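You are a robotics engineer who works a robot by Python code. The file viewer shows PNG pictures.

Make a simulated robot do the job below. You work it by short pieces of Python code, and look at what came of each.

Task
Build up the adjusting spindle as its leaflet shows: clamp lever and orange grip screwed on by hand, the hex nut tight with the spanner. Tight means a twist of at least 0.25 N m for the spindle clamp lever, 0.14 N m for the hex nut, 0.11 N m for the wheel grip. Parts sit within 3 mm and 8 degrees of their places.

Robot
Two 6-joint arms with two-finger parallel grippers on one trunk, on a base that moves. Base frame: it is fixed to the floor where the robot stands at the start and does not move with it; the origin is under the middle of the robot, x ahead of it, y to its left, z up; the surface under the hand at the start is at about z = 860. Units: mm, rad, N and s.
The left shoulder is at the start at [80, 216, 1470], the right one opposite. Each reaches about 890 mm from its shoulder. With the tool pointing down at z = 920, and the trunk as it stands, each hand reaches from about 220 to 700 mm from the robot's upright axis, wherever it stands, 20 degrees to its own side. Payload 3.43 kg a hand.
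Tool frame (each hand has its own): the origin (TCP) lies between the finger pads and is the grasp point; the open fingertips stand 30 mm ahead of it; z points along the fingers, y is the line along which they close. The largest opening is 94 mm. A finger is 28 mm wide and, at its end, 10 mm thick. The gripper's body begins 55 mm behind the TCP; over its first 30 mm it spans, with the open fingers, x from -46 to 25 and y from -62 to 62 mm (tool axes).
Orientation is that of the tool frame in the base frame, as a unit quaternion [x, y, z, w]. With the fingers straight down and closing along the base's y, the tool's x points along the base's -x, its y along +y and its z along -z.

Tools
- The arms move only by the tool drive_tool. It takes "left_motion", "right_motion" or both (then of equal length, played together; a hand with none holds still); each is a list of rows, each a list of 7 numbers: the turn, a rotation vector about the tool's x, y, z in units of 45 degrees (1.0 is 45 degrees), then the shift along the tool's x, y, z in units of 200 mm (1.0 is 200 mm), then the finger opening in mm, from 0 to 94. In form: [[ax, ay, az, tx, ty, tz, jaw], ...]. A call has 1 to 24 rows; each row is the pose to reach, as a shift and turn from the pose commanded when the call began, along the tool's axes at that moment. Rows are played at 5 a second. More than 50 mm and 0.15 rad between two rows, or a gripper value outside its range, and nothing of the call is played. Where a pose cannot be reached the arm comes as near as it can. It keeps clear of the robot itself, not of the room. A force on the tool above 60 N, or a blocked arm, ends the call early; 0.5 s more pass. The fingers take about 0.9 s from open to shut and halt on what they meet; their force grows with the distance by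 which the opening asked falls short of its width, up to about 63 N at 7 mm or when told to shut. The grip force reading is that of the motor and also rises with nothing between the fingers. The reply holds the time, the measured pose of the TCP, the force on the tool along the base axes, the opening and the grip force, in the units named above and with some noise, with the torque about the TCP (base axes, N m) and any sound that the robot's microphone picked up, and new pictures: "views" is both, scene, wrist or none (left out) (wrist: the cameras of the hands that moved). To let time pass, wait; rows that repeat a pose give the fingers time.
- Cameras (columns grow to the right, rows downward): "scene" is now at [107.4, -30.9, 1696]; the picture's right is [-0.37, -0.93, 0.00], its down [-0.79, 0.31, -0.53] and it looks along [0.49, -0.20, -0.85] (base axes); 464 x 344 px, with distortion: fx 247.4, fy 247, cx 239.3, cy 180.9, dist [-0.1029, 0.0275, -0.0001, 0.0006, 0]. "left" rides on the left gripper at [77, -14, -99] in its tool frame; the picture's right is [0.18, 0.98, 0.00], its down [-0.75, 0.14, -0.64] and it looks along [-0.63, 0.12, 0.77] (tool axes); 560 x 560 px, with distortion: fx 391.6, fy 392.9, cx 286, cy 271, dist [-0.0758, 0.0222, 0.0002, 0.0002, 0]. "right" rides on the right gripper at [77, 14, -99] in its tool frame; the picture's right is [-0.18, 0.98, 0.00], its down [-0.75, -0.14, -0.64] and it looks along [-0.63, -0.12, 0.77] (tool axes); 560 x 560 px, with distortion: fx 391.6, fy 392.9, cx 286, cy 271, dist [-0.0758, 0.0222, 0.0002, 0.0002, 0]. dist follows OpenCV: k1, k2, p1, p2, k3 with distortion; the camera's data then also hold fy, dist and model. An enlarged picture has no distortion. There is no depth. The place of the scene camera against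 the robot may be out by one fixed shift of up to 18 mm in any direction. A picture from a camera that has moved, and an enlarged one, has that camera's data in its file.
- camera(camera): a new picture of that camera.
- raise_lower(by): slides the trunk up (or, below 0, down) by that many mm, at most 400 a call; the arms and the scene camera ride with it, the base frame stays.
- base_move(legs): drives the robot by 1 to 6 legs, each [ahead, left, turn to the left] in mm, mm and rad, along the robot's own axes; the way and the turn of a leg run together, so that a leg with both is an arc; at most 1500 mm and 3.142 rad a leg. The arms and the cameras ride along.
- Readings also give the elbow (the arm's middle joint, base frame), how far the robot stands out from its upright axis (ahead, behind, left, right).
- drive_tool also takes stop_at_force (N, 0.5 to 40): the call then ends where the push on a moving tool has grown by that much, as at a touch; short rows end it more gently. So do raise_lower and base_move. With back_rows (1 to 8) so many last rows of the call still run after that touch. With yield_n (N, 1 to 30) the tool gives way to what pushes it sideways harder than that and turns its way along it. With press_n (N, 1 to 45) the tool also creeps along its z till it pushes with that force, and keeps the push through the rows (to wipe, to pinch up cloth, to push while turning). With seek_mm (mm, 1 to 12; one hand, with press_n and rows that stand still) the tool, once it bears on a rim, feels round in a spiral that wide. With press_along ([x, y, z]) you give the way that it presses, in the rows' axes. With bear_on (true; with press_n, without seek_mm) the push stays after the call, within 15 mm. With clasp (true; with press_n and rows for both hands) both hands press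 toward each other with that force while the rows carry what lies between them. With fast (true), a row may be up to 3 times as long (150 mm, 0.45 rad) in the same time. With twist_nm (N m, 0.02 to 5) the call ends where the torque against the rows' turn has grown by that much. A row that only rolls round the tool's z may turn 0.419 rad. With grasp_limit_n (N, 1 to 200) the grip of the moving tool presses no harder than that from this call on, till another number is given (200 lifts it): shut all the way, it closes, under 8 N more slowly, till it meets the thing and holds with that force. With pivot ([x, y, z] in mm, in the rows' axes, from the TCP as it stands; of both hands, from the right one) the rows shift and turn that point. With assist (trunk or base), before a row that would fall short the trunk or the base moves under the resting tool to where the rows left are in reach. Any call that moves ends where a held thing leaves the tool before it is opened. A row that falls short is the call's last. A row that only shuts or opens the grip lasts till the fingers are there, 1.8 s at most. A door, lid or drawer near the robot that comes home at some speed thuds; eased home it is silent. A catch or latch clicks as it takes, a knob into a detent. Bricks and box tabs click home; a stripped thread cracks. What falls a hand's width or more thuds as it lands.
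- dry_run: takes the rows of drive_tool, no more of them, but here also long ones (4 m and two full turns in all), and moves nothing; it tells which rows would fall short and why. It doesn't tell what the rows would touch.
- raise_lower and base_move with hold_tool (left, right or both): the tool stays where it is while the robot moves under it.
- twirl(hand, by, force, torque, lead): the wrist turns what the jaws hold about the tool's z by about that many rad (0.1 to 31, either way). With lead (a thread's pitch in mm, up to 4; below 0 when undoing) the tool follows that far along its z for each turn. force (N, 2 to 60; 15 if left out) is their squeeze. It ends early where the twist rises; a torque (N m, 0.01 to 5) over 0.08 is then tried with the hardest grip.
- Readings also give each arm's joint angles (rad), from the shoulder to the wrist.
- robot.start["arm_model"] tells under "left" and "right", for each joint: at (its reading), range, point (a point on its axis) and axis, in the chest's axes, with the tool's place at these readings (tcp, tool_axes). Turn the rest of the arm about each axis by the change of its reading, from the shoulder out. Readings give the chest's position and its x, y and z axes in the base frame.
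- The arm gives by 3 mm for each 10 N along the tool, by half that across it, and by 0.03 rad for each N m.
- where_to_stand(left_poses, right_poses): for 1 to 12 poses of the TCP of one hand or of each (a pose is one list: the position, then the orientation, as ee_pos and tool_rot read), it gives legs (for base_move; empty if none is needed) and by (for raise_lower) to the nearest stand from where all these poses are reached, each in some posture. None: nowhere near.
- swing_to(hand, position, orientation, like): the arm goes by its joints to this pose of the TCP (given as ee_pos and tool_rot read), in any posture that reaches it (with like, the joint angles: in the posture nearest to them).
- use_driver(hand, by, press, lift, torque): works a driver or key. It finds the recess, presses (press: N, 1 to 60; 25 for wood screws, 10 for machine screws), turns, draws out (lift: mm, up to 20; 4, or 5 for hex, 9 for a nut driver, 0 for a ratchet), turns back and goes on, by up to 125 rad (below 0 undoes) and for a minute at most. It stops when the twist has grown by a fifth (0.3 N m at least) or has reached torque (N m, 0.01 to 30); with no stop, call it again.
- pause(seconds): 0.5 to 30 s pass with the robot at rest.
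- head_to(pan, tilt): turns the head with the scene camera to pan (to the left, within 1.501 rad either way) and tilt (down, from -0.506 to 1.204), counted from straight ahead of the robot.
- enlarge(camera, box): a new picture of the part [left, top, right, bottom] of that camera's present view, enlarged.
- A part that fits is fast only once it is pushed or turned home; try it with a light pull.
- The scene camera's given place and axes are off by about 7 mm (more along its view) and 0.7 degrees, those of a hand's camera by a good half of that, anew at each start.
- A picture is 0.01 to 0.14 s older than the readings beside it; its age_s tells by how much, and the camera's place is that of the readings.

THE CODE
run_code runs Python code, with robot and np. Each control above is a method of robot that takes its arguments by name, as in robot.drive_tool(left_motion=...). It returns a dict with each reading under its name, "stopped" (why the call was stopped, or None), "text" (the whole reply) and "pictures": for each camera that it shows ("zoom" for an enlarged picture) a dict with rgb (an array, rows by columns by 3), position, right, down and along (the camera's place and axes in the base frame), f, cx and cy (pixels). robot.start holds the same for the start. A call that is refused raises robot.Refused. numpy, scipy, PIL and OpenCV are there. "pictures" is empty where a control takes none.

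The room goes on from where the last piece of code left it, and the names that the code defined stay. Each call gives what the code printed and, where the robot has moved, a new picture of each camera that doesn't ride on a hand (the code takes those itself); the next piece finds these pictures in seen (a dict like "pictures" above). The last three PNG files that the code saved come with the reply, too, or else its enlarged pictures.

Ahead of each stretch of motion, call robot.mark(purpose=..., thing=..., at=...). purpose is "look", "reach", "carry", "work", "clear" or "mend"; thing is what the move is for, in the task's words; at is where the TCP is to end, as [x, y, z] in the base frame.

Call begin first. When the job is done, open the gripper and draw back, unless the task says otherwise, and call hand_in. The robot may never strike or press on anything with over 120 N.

Request:
begin()

```text
The code runs in /workdir/runs/start0.
time_s: 0.0
left_ee_pos: [532.1, 0.1, 999.9]
left_tool_rot: [0.0, 1.0, 0.0, 0.0]
left_contact_force: [0.9, 0.6, 0.6]
left_moment: [-0.01, 0.01, 0.02]
left_width: 93.7
left_grip_force: 0.1
left_joint angles: [-0.445, 0.429, 0.0, 1.412, 0.0, -1.841, 0.445]
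left_elbow: [245.9, 137.1, 1155.2]
right_ee_pos: [352.4, -421.1, 1000.0]
right_tool_rot: [0.0, 1.0, 0.0, 0.0]
right_contact_force: [-0.5, -0.4, 1.0]
right_moment: [-0.02, 0.01, 0.0]
right_width: 94.1
right_grip_force: 0.0
right_joint angles: [0.646, 0.002, 0.0, 1.993, 0.0, -1.995, -0.646]
right_elbow: [108.6, -239.1, 1105.5]
trunk travel left (down, up): [-802.0, 38.0]
robot x, y, heading: [3.6, -0.4, -0.002]
stands out: [583.0, 333.0, 309.0, 484.0]
chest position: [-0.3, 0.1, 1470.3]
chest axes: [[1.0, 0.0, -0.0002], [0.0, 1.0, 0.0001], [0.0002, -0.0001, 1.0]]
head pan, tilt: [-0.38, 1.009]
at 0 s; pictures: scene
```

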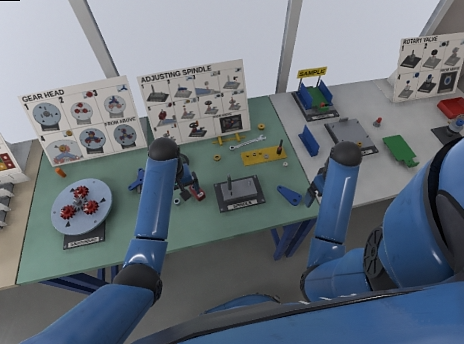

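```python
from PIL import Image
import cv2
print(robot.start.keys())
print(robot.start['arm_model'])
def zoom(cam, box, name):
    r = robot.enlarge(camera=cam, box=box)
    p = r['pictures']['zoom']
    Image.fromarray(p['rgb']).save(name)
    return p
p=zoom('scene',[135,55,255,150],'z1.png'); print(p['rgb'].shape, {k:v for k,v in p.items() if k!='rgb'})
p2=zoom('scene',[195,110,325,220],'z2.png')
p3=zoom('scene',[115,140,225,220],'z3.png')
```

```text
dict_keys(['stopped', 'text', 'time_s', 'left_ee_pos', 'left_tool_rot', 'left_contact_force', 'left_moment', 'left_width', 'left_grip_force', 'left_joint angles', 'left_elbow', 'right_ee_pos', 'right_tool_rot', 'right_contact_force', 'right_moment', 'right_width', 'right_grip_force', 'right_joint angles', 'right_elbow', 'trunk travel left (down, up)', 'robot x, y, heading', 'stands out', 'chest position', 'chest axes', 'head pan, tilt', 'pictures', 'arm_model'])
{'left': {'at': [-0.44523, 0.429, 0.0, 1.41162, 0.0, -1.84062, 0.44523], 'range': [[-1.8675, 1.8675], [-1.15192, 2.16421], [0.0, 0.0], [0.03491, 2.56563], [-2.86234, 2.86234], [-2.00713, 2.00713], [-3.00197, 3.00197]], 'point': [[79.7, 215.8, 102.1], [79.7, 215.8, 0.2], [120.6, 196.3, -98.7], [246.2, 136.3, -313.9], [343.5, 89.9, -322.5], [531.4, 0.2, -264.9], [531.4, 0.2, -334.9]], 'axis': [[-0.0002, 0.0001, 1.0], [-0.4307, -0.9025, 0.0], [0.0, 0.0, 0.0], [-0.4307, -0.9025, 0.0], [-0.8698, 0.415, -0.2668], [-0.4306, -0.9025, -0.0001], [-0.0003, 0.0001, 1.0]], 'slides': [False, False, False, False, False, False, False], 'tcp': [531.4, 0.2, -469.9], 'tool_axes': [[-1.0, -0.0001, -0.0003], [-0.0001, 1.0, -0.0001], [0.0003, -0.0001, -1.0]]}, 'right': {'at': [0.64577, 0.00227, 0.0, 1.99317, 0.0, -1.99543, -0.64577], 'range': [[-1.8675, 1.8675], [-1.15192, 2.16421],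 [0.0, 0.0], [0.03491, 2.56563], [-2.86234, 2.86234], [-2.00713, 2.00713], [-3.00197, 3.00197]], 'point': [[79.7, -215.5, 102.1], [79.7, -215.5, 0.2], [79.9, -215.7, -108.5], [110.0, -238.3, -362.1], [196.1, -303.2, -353.9], [353.3, -421.6, -264.9], [353.3, -421.6, -334.9]], 'axis': [[0.0002, -0.0001, -1.0], [-0.6018, -0.7987, -0.0001], [0.0, 0.0, 0.0], [-0.6018, -0.7987, -0.0001], [0.7276, -0.5483, 0.4123], [-0.6018, -0.7987, 0.0], [0.0002, -0.0002, -1.0]], 'slides': [False, False, False, False, False, False, False], 'tcp': [353.3, -421.6, -469.9], 'tool_axes': [[-1.0, 0.0, -0.0002], [0.0, 1.0, -0.0002], [0.0002, -0.0002, -1.0]]}}
(348, 464, 3) {'position': array([ 107.4,  -30.9, 1696. ]), 'right': array([-0.3712, -0.9285,  0.    ]), 'down': array([-0.7862,  0.3143, -0.5321]), 'along': array([ 0.4941, -0.1975, -0.8467]), 'f': 854.1, 'cx': 392.6, 'cy': 454.8, 'age_s': 0.117}
at 0 s; pictures: z1.png, z2.png, z3.png
```

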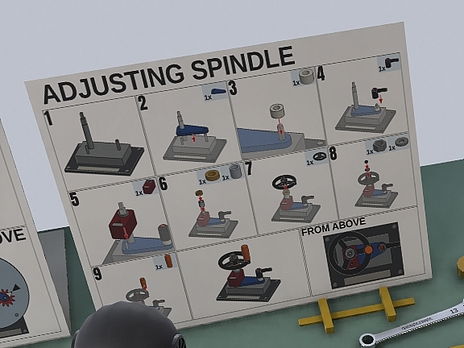

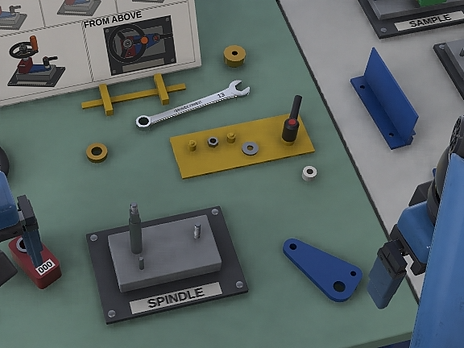

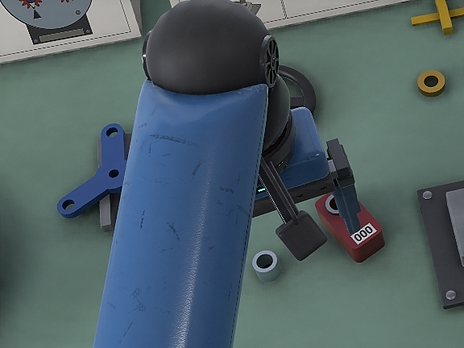

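```python
def zs(cam, boxes, name, scale=2, cols=2):
    ims=[];ps=[]
    for b in boxes:
        p=robot.enlarge(camera=cam, box=b)['pictures']['zoom']; ps.append(p)
        ims.append(cv2.resize(p['rgb'],None,fx=scale,fy=scale,interpolation=cv2.INTER_CUBIC))
    h=max(i.shape[0] for i in ims); w=max(i.shape[1] for i in ims)
    rows=(len(ims)+cols-1)//cols
    out=np.zeros((h*rows,w*min(cols,len(ims)),3),np.uint8)
    for k,i in enumerate(ims):
        out[(k//cols)*h:(k//cols)*h+i.shape[0],(k%cols)*w:(k%cols)*w+i.shape[1]]=i
    Image.fromarray(out).save(name)
    return ps
_=zs('scene',[[140,72,200,112],[190,62,250,102],[145,97,205,137],[192,87,252,127]],'z1.png')
_=zs('scene',[[150,115,210,155],[195,105,255,145]],'z2.png')
l=robot.camera(camera='left')['pictures']['left']; r=robot.camera(camera='right')['pictures']['right']
Image.fromarray(np.hstack([l['rgb'],r['rgb']])).save('z3.png')
print({k:v for k,v in l.items() if k!='rgb'})
```

```text
{'position': array([ 453.4,  -13.6, 1100. ]), 'right': array([-1.850e-01,  9.827e-01,  7.000e-04]), 'down': array([0.7532, 0.1413, 0.6424]), 'along': array([ 0.6312,  0.1194, -0.7664]), 'f': 391.6, 'cx': 286.0, 'cy': 271.0, 'fy': 392.9, 'dist': array([-0.0758,  0.0222,  0.0002,  0.0002,  0.    ]), 'model': 'radial', 'age_s': 0.125}
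at 0 s; pictures: z1.png, z2.png, z3.png
```

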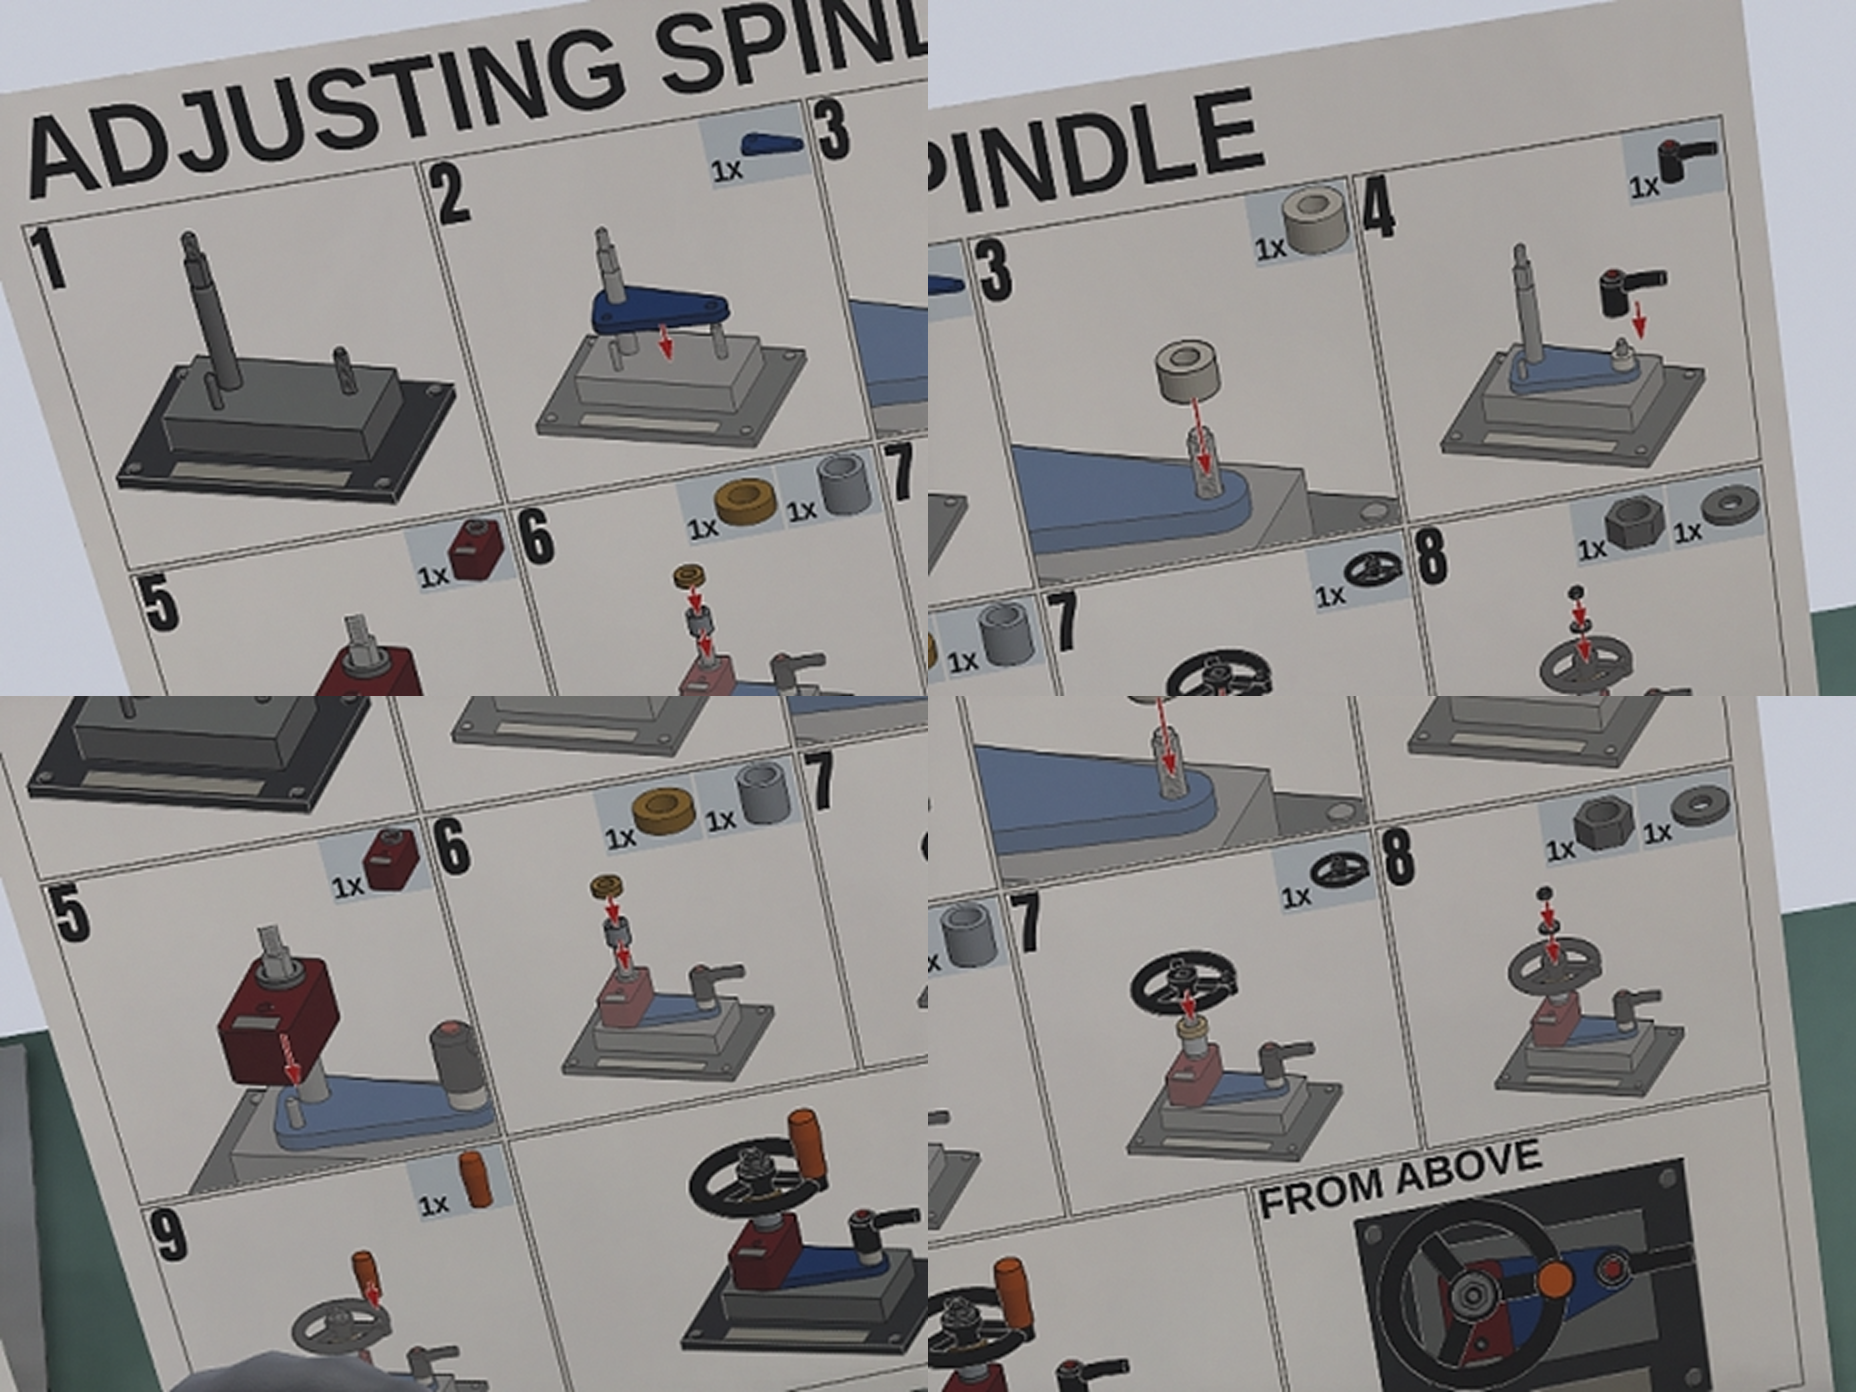

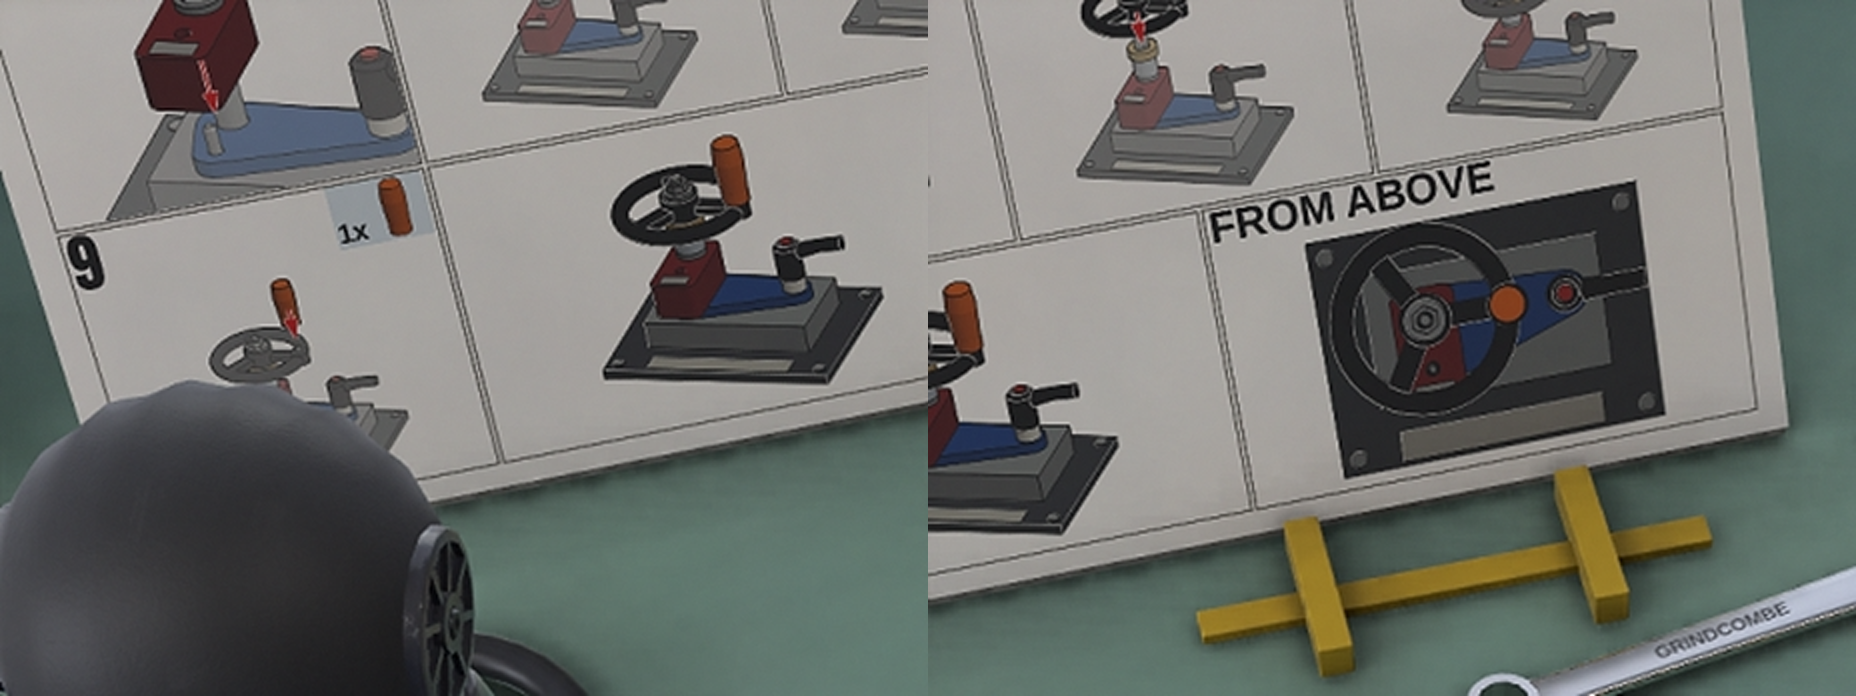

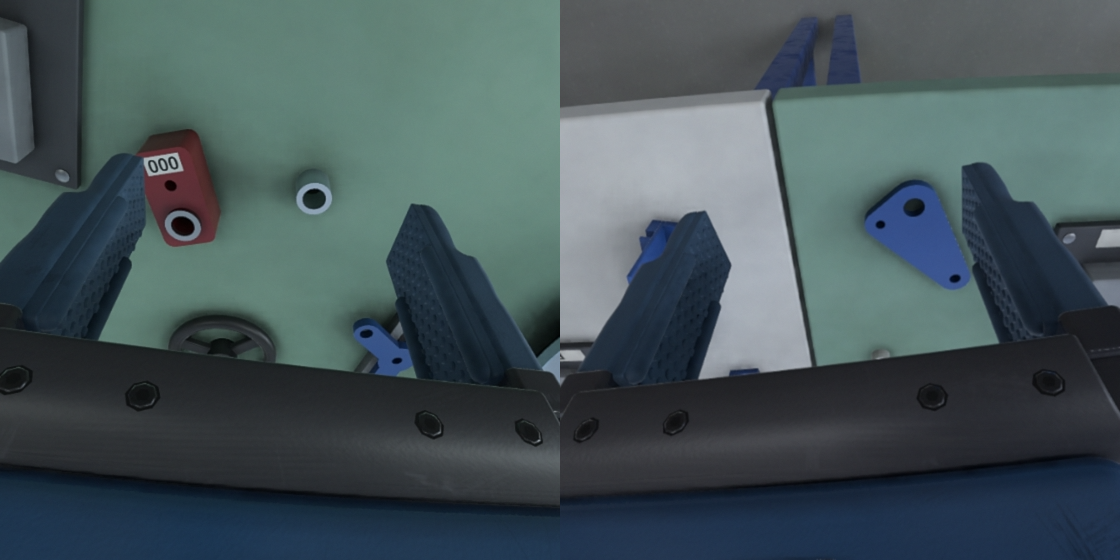

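```python
S={}
ps=zs('scene',[[238,136,294,178],[208,170,268,215],[268,175,316,211],[220,115,280,160]],'z1.png')
S['tray'],S['base'],S['plate'],S['spanner']=ps
ps=zs('scene',[[35,155,85,192],[198,142,238,172],[165,170,215,208],[120,160,170,198]],'z2.png')
S['grip'],S['ring'],S['counter'],S['x']=ps
for k,p in S.items(): print(k,p['f'],p['cx'],p['cy'],p['rgb'].shape)
```

```text
tray 2027.0 11.2 371.4 (348, 464, 3)
base 1902.4 242.2 84.1 (348, 464, 3)
plate 2353.3 -273.6 57.0 (348, 464, 3)
spanner 1883.1 149.7 507.4 (348, 464, 3)
grip 1977.3 1748.4 237.3 (348, 464, 3)
ring 2839.0 477.8 450.0 (348, 464, 3)
counter 2237.0 681.4 99.7 (348, 464, 3)
x 2186.9 1082.0 191.1 (348, 464, 3)
at 0 s; pictures: z1.png, z2.png
```

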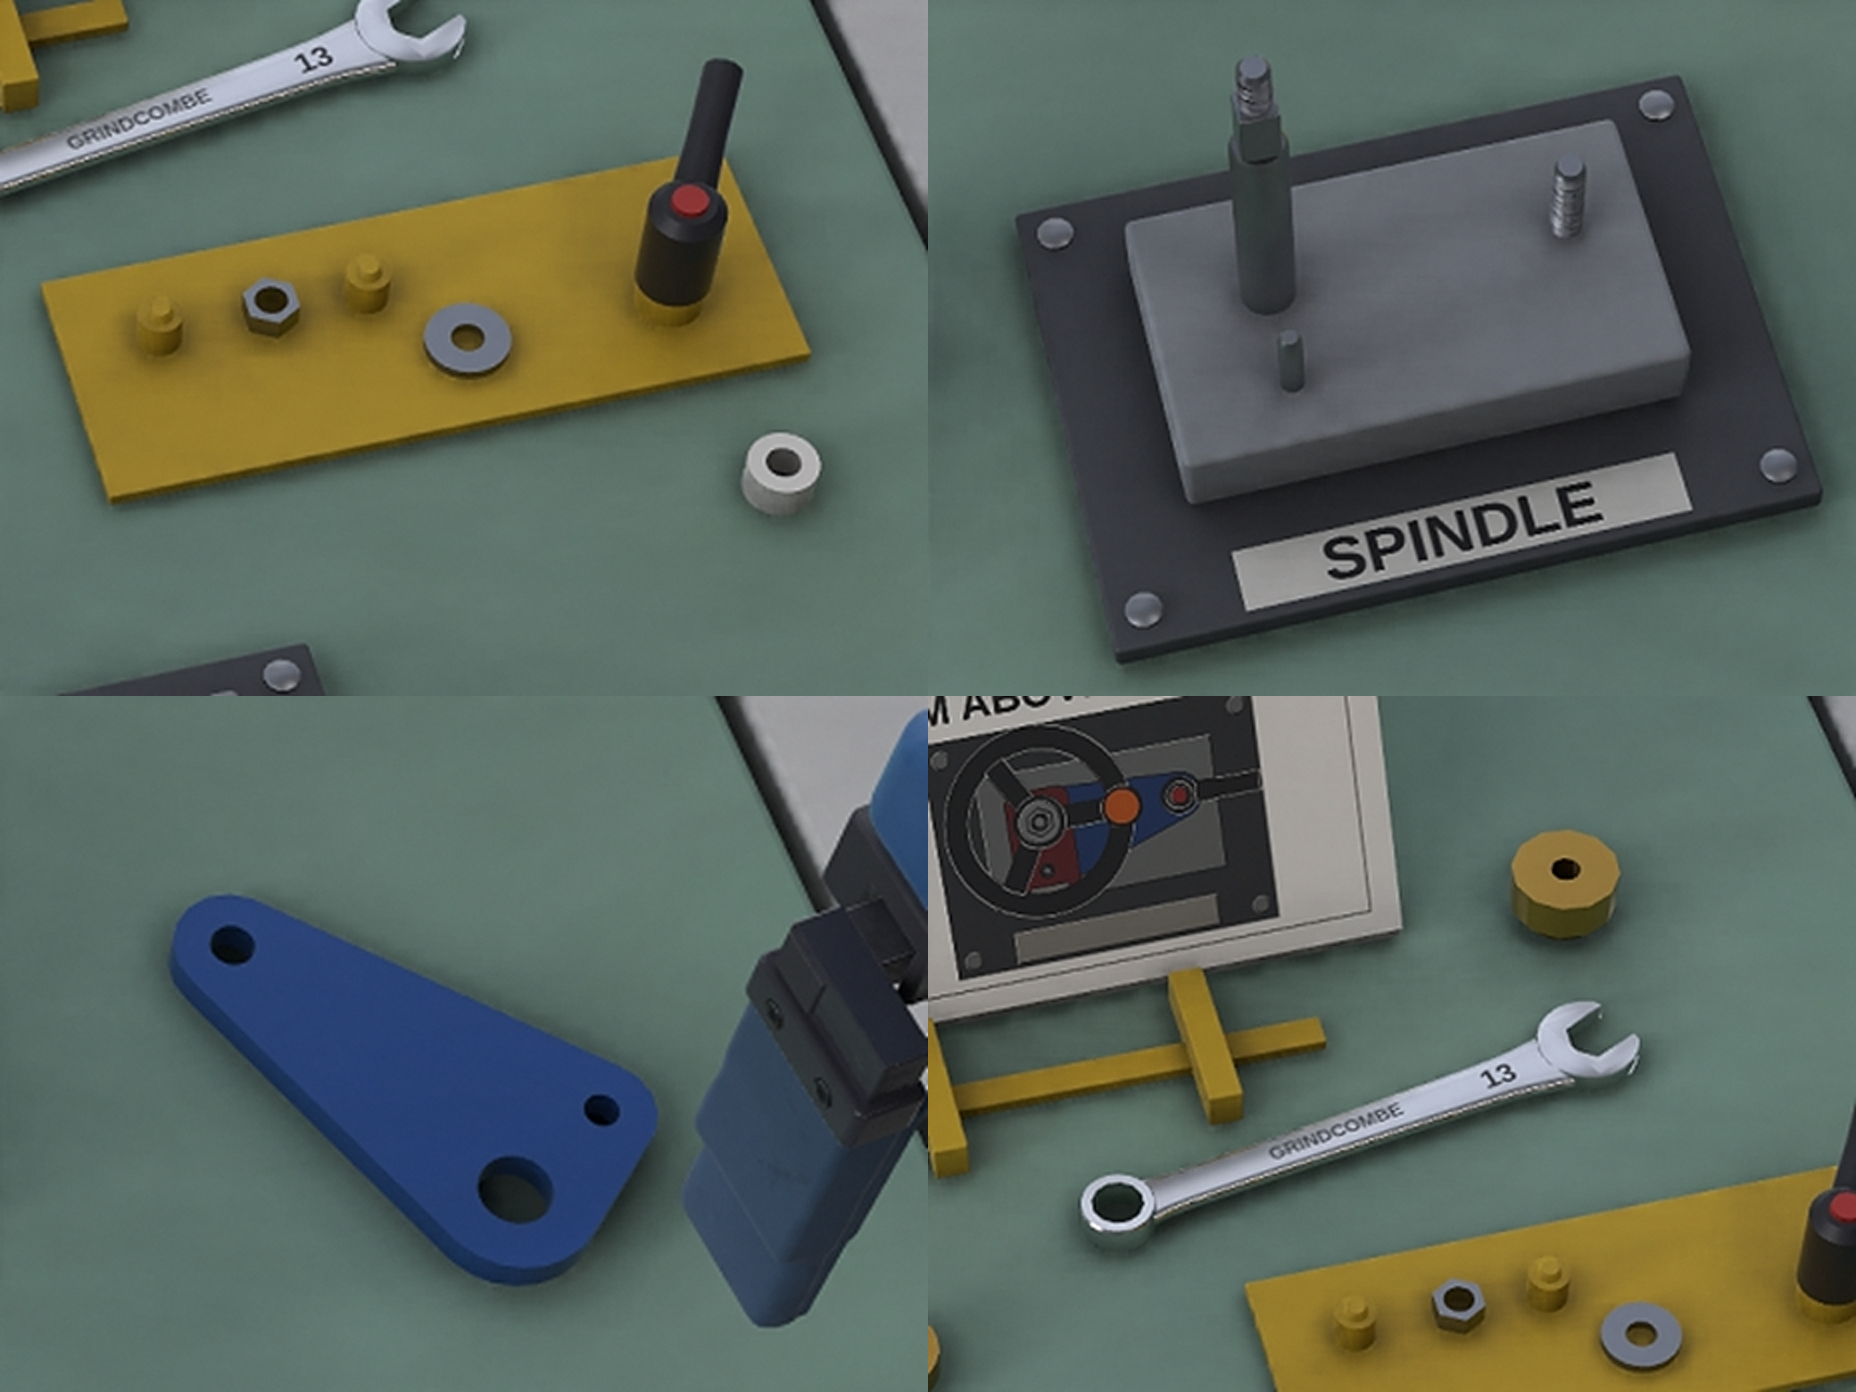

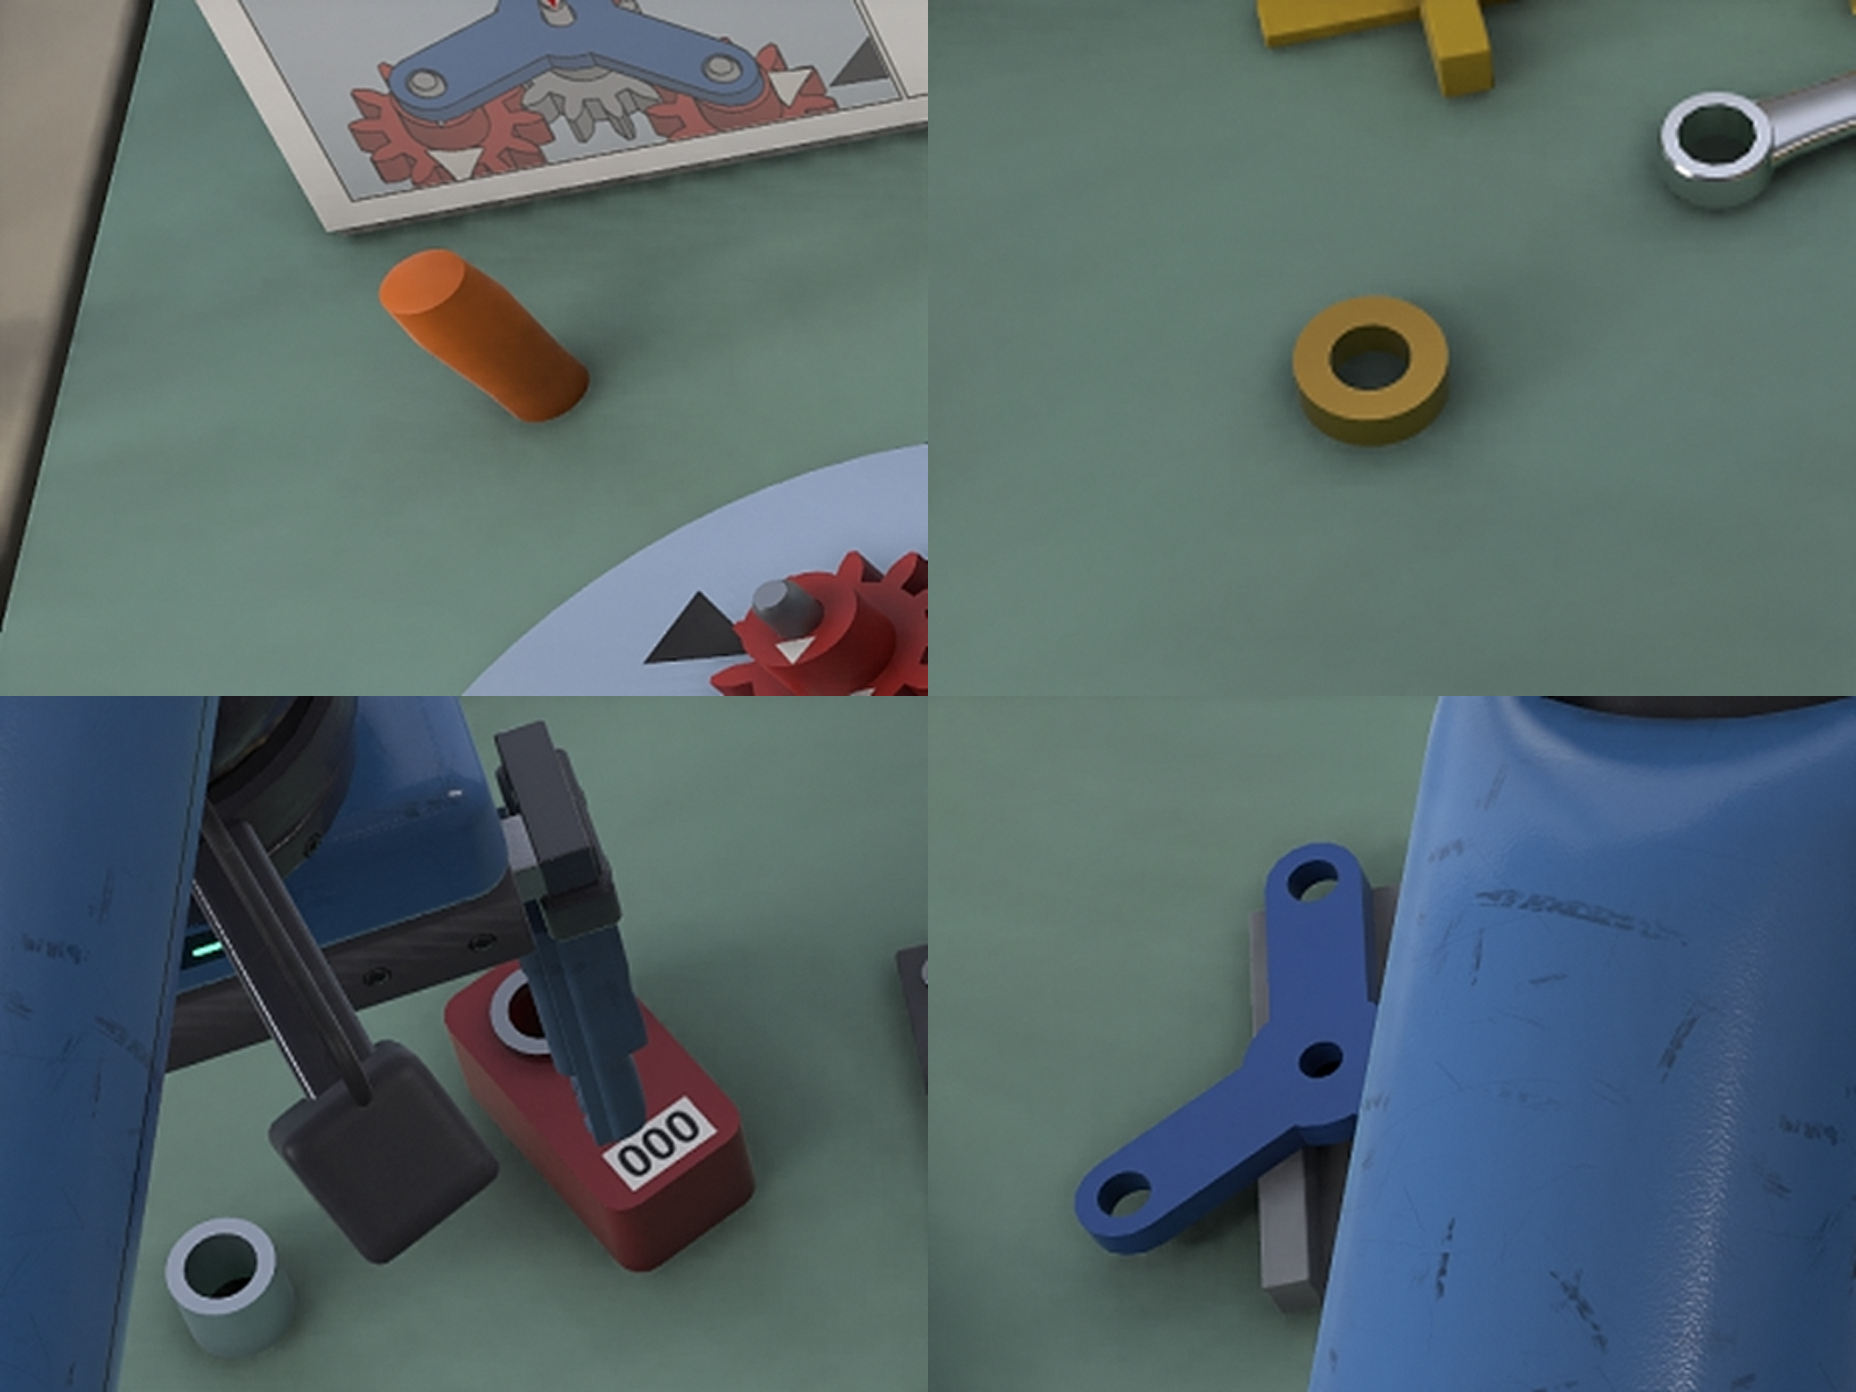

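```python
from scipy.spatial.transform import Rotation as Rot, Slerp
from scipy.optimize import least_squares
np.set_printoptions(precision=2,suppress=True,linewidth=160)
def ray(p,u,v):
    fx=p['f'];fy=p.get('fy',fx)
    if 'dist' in p and p['dist'] is not None:
        K=np.array([[fx,0,p['cx']],[0,fy,p['cy']],[0,0,1.]])
        x,y=cv2.undistortPoints(np.array([[[u,v]]],float),K,np.array(p['dist'],float))[0,0]
    else: x,y=(u-p['cx'])/fx,(v-p['cy'])/fy
    d=np.array(p['along'])+x*np.array(p['right'])+y*np.array(p['down'])
    return np.array(p['position'],float),d/np.linalg.norm(d)
def onz(p,u,v,z):
    o,d=ray(p,u,v); return o+d*(z-o[2])/d[2]
def proj(p,P):
    P=np.atleast_2d(np.array(P,float))-p['position']
    z=P@p['along'];x=P@p['right']/z;y=P@p['down']/z
    if 'dist' in p and p['dist'] is not None:
        k1,k2,p1,p2,k3=p['dist'];r2=x*x+y*y;s=1+k1*r2+k2*r2*r2
        x,y=x*s+2*p1*x*y+p2*(r2+2*x*x),y*s+p1*(r2+2*y*y)+2*p2*x*y
    return np.stack([p['f']*x+p['cx'],p.get('fy',p['f'])*y+p['cy']],-1)
def tri(obs):
    A=np.zeros((3,3));b=np.zeros(3);rs=[]
    for p,u,v in obs:
        o,d=ray(p,u,v);M=np.eye(3)-np.outer(d,d);A+=M;b+=M@o;rs.append((o,M))
    X=np.linalg.solve(A,b);return X,[round(float(np.linalg.norm(M@(X-o))),2) for o,M in rs]
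def m(p,U,V,z,k=0,scale=2):
    h,w=p['rgb'].shape[:2]
    return onz(p,(U%(w*scale)+.5)/scale-.5,(V%(h*scale)+.5)/scale-.5,z)
print('base corners',[m(S['base'],*c,866) for c in [(1016,215),(1679,74),(1822,490),(1117,654)]])
print('block top',[m(S['base'],*c,886) for c in [(1126,224),(1612,120),(1690,352),(1185,467)]])
print('block bottom',[m(S['base'],*c,866) for c in [(1686,394),(1191,505)]])
print('spindle',m(S['base'],1268,292,886),'pin',m(S['base'],1292,383,886),'stud',m(S['base'],1566,228,886))
for z in (960,970,980,990): print(z,m(S['base'],1252,68,z))
print('plate',[m(S['plate'],*c,868) for c in [(515,1189),(601,1110),(232,944)]])
print('white',m(S['tray'],783,461,872),'lever',m(S['tray'],667,300,863),'washer',m(S['tray'],467,338,875),'nut',m(S['tray'],271,298,880))
print('spanner',m(S['spanner'],1118,1201,868),m(S['spanner'],1595,1035,866))
print('ring',m(S['ring'],1370,357,870),'grip',m(S['grip'],550,392,860),'sleeve',m(S['counter'],221,1265,880))
H={}
H['l0']=l;H['r0']=r
H['r0z'],=zs('right',[[290,165,425,300]],'z1.png')
H['l0z1'],H['l0z2'],H['l0z3'],H['l0z4']=zs('left',[[115,120,250,255],[270,150,360,240],[155,270,290,405],[0,0,200,200]],'z2.png',scale=1.5)
```

```text
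base corners [array([ 616.44, -125.09,  866.  ]), array([ 593.08, -300.04,  866.  ]), array([ 468.39, -282.97,  866.  ]), array([ 491.  , -108.22,  866.  ])]
block top [array([ 591.51, -147.43,  886.  ]), array([ 574.89, -272.11,  886.  ]), array([ 505.92, -263.02,  886.  ]), array([ 521.96, -137.79,  886.  ])]
block bottom [array([ 505.2 , -262.96,  866.  ]), array([ 521.84, -138.23,  866.  ])]
spindle [ 560.02 -173.37  886.  ] pin [ 533.91 -169.76  886.  ] stud [ 549.74 -248.76  886.  ]
960 [ 576.43 -178.13  960.  ]
970 [ 570.06 -176.13  970.  ]
980 [ 563.69 -174.13  980.  ]
990 [ 557.32 -172.13  990.  ]
plate [array([ 430.54, -386.19,  868.  ]), array([ 439.85, -410.7 ,  868.  ]), array([ 501.69, -359.69,  868.  ])]
white [ 595.14 -431.35  872.  ] lever [ 657.89 -431.69  863.  ] washer [ 657.87 -372.99  875.  ] nut [ 684.77 -329.91  880.  ]
spanner [ 761.01 -258.57  868.  ] [ 769.39 -411.5   866.  ]
ring [ 733.27 -179.87  870.  ] grip [895.12 457.27 860.  ] sleeve [587.52  29.11 880.  ]
at 0 s; pictures: z1.png, z2.png
```

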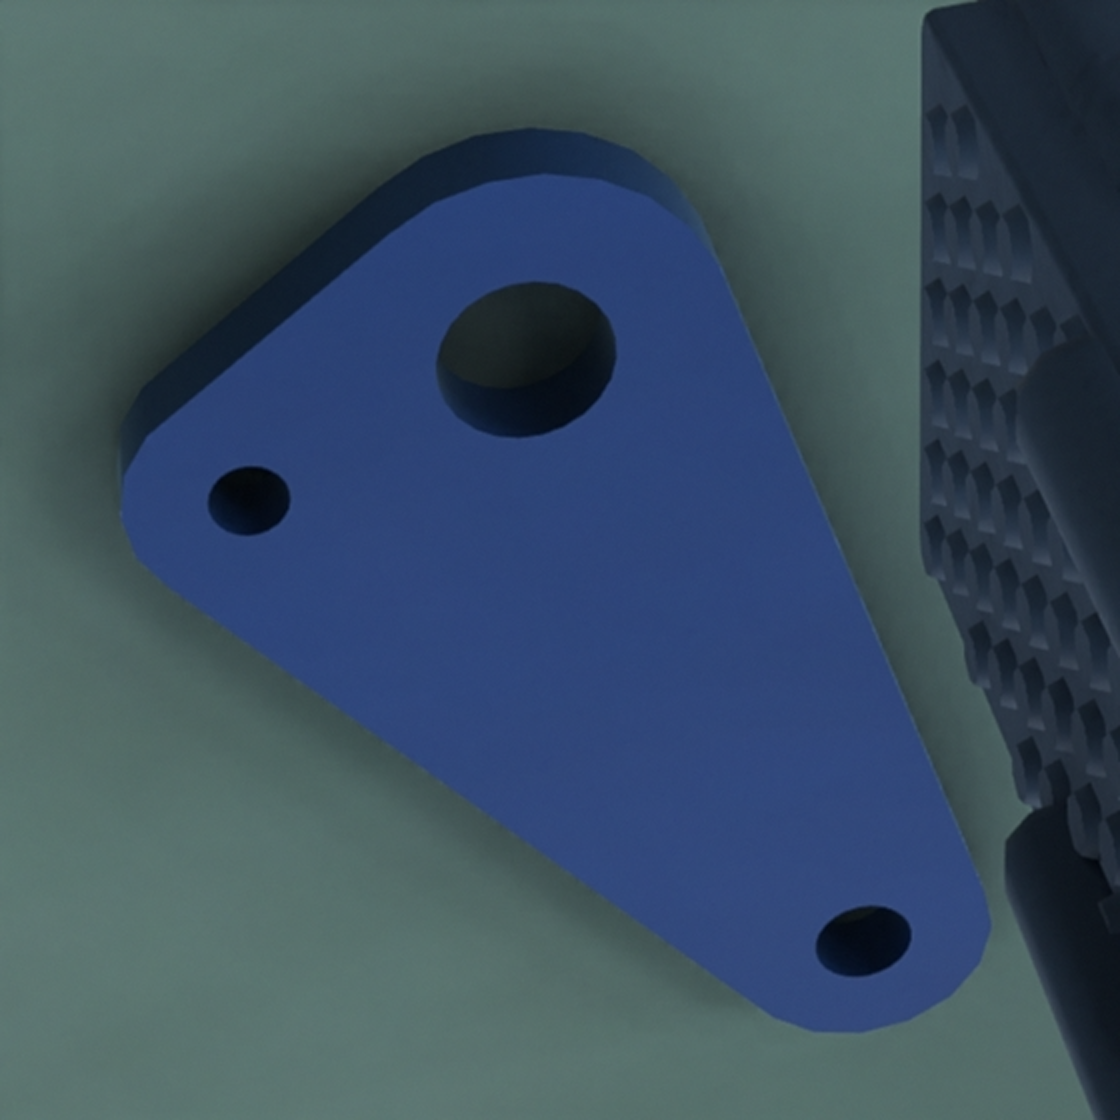

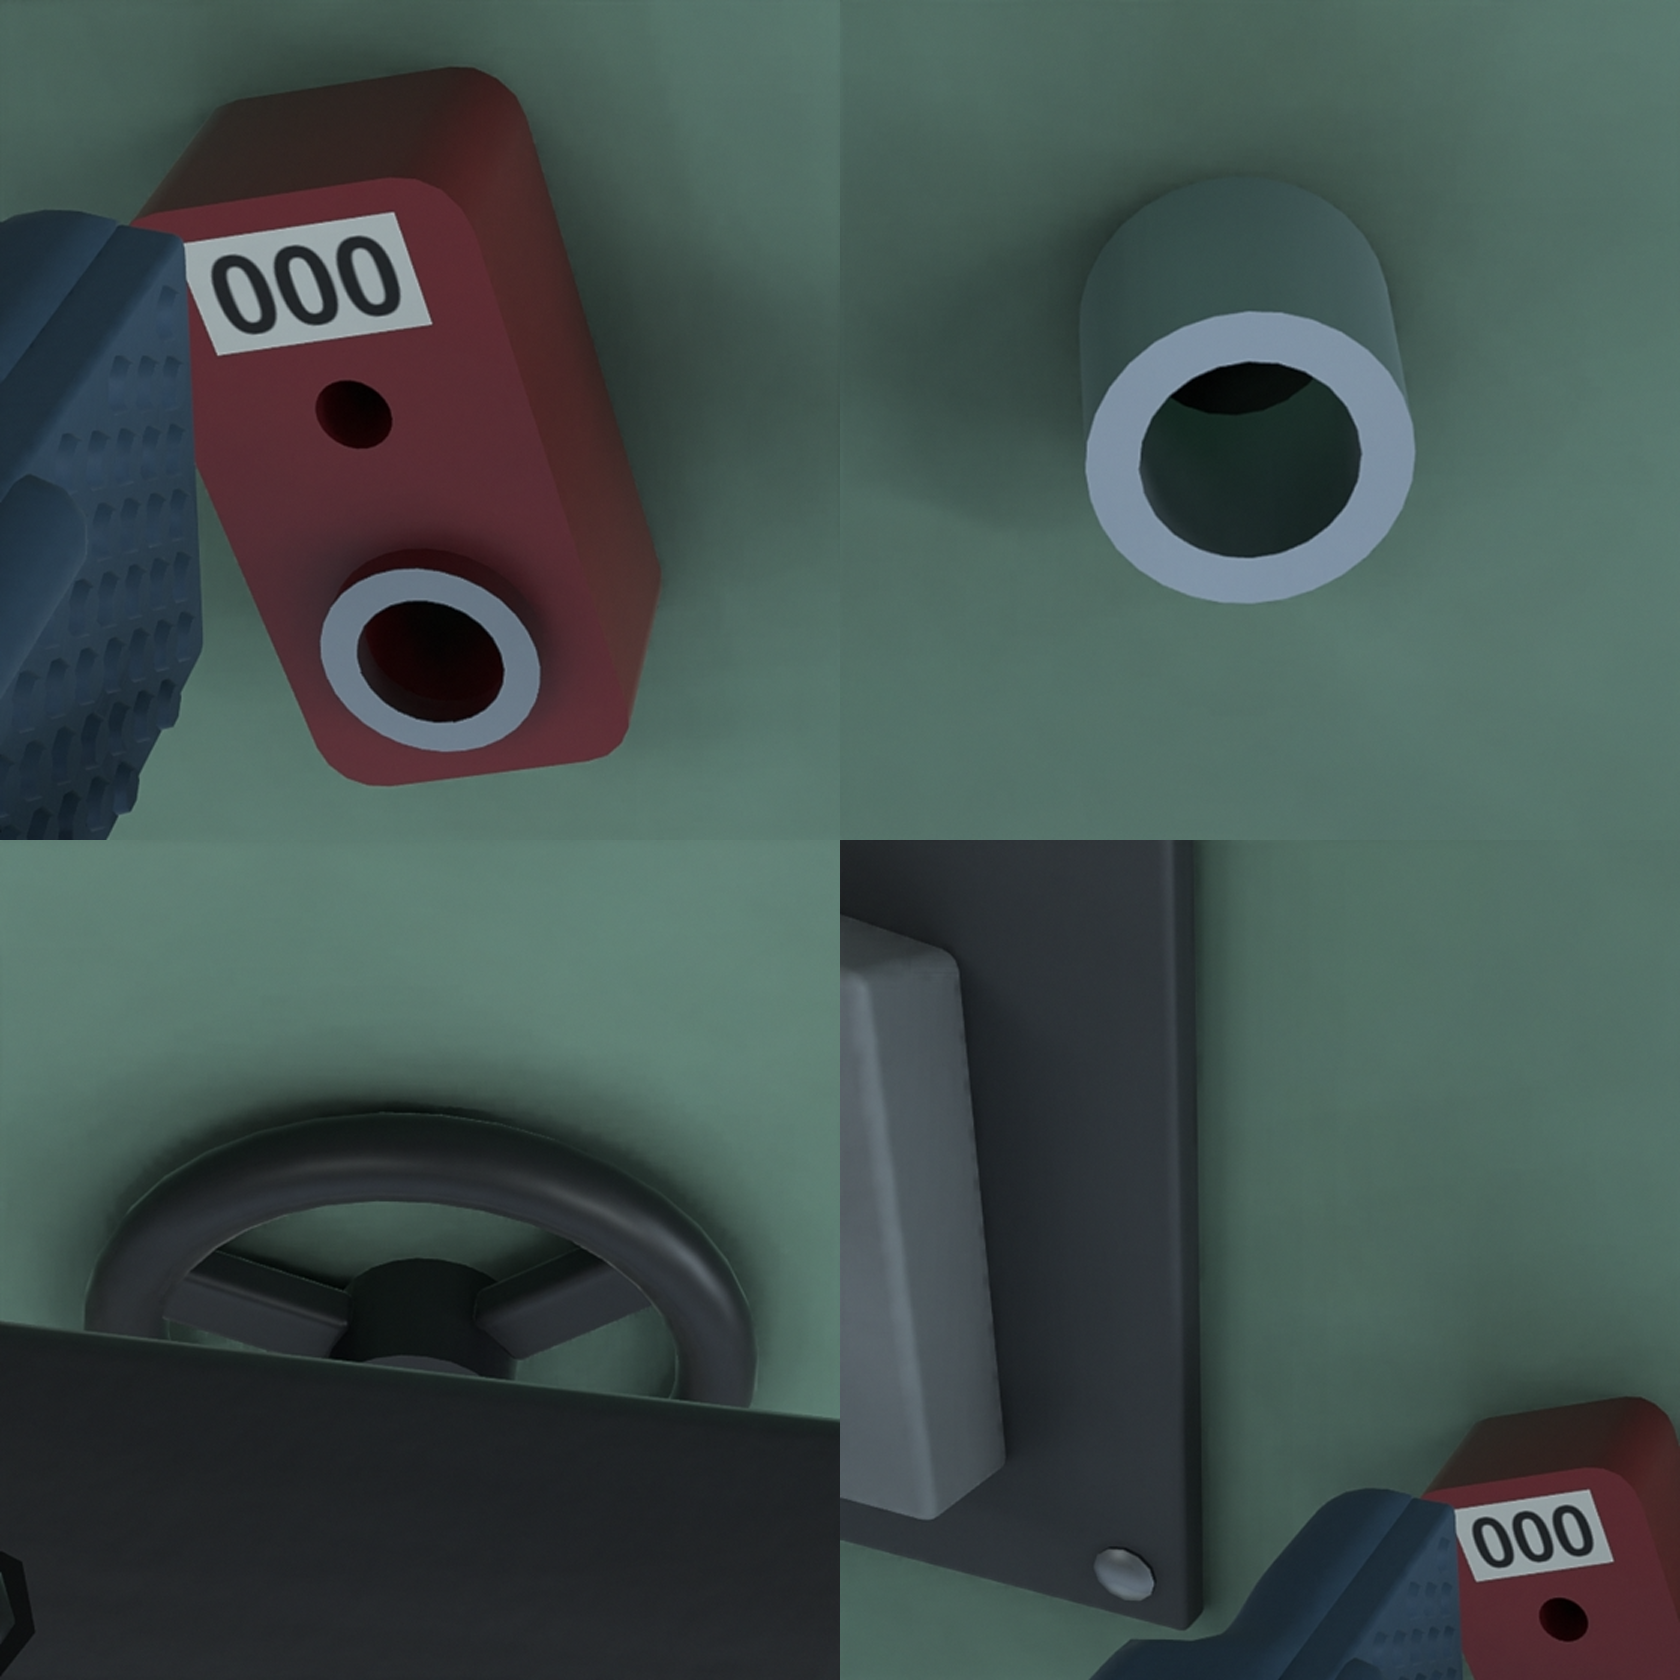

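```python
ps=zs('scene',[[160,210,330,338],[0,215,170,343]],'z1.png')
S['floor1'],S['floor2']=ps
sc=robot.camera(camera='scene')['pictures']['scene']; S['full']=sc
def ortho(p,z,x0,x1,y0,y1,res):
    xs=np.arange(x1,x0,-res);ys=np.arange(y1,y0,-res)
    X,Y=np.meshgrid(xs,ys,indexing='ij')
    uv=proj(p,np.stack([X.ravel(),Y.ravel(),np.full(X.size,z)],1)).astype(np.float32)
    return cv2.remap(p['rgb'],uv[:,0].reshape(X.shape),uv[:,1].reshape(X.shape),cv2.INTER_CUBIC)
im=ortho(sc,860,200,1100,-700,700,1.0).copy()
for x in range(200,1101,100):
    cv2.line(im,(0,1100-x),(1400,1100-x),(255,255,0),1);cv2.putText(im,str(x),(2,1098-x),0,.5,(255,0,0),1)
for y in range(-700,701,100):
    cv2.line(im,(700-y,0),(700-y,900),(255,255,0),1);cv2.putText(im,str(y),(702-y,14),0,.5,(255,0,0),1)
Image.fromarray(im).save('z2.png')
def Rd(yaw,tilt=0):
    # yaw in deg about base z from the default down pose; tilt: fingers lean away from the camera side
    return Rot.from_euler('z',yaw,degrees=True)*Rot.from_quat([0,1,0,0])*Rot.from_euler('y',-tilt,degrees=True)
def pose(P,yaw,tilt=0): return [float(v) for v in P]+[float(v) for v in Rd(yaw,tilt).as_quat()]
print('wheel',m(H['l0z3'],425,1300,860,scale=1.5))
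print('plate',[m(H['r0z'],*c,868) for c in [(526,359),(249,500),(863,941)]])
print('sleeve',m(H['l0z2'],1250,458,880,scale=1.5))
r=robot.where_to_stand(right_poses=[pose([465,-378,891],13),pose([555,-210,1030],-105),pose([658,-432,905],0),pose([765,-335,891],90),pose([733,-180,891],0),pose([560,-173,1035],0)],
   left_poses=[pose([740,-30,895],0),pose([560,-173,1060],0),pose([587,29,892],0),pose([545,-171,935],0)])
print(r['text'])
```

```text
wheel [752.19 -18.83 860.  ]
plate [array([ 418.86, -386.97,  868.  ]), array([ 428.36, -411.27,  868.  ]), array([ 488.77, -360.11,  868.  ])]
sleeve [572.45  27.18 880.  ]
legs: None
by: None
at 0 s; pictures: scene, z1.png, z2.png
```

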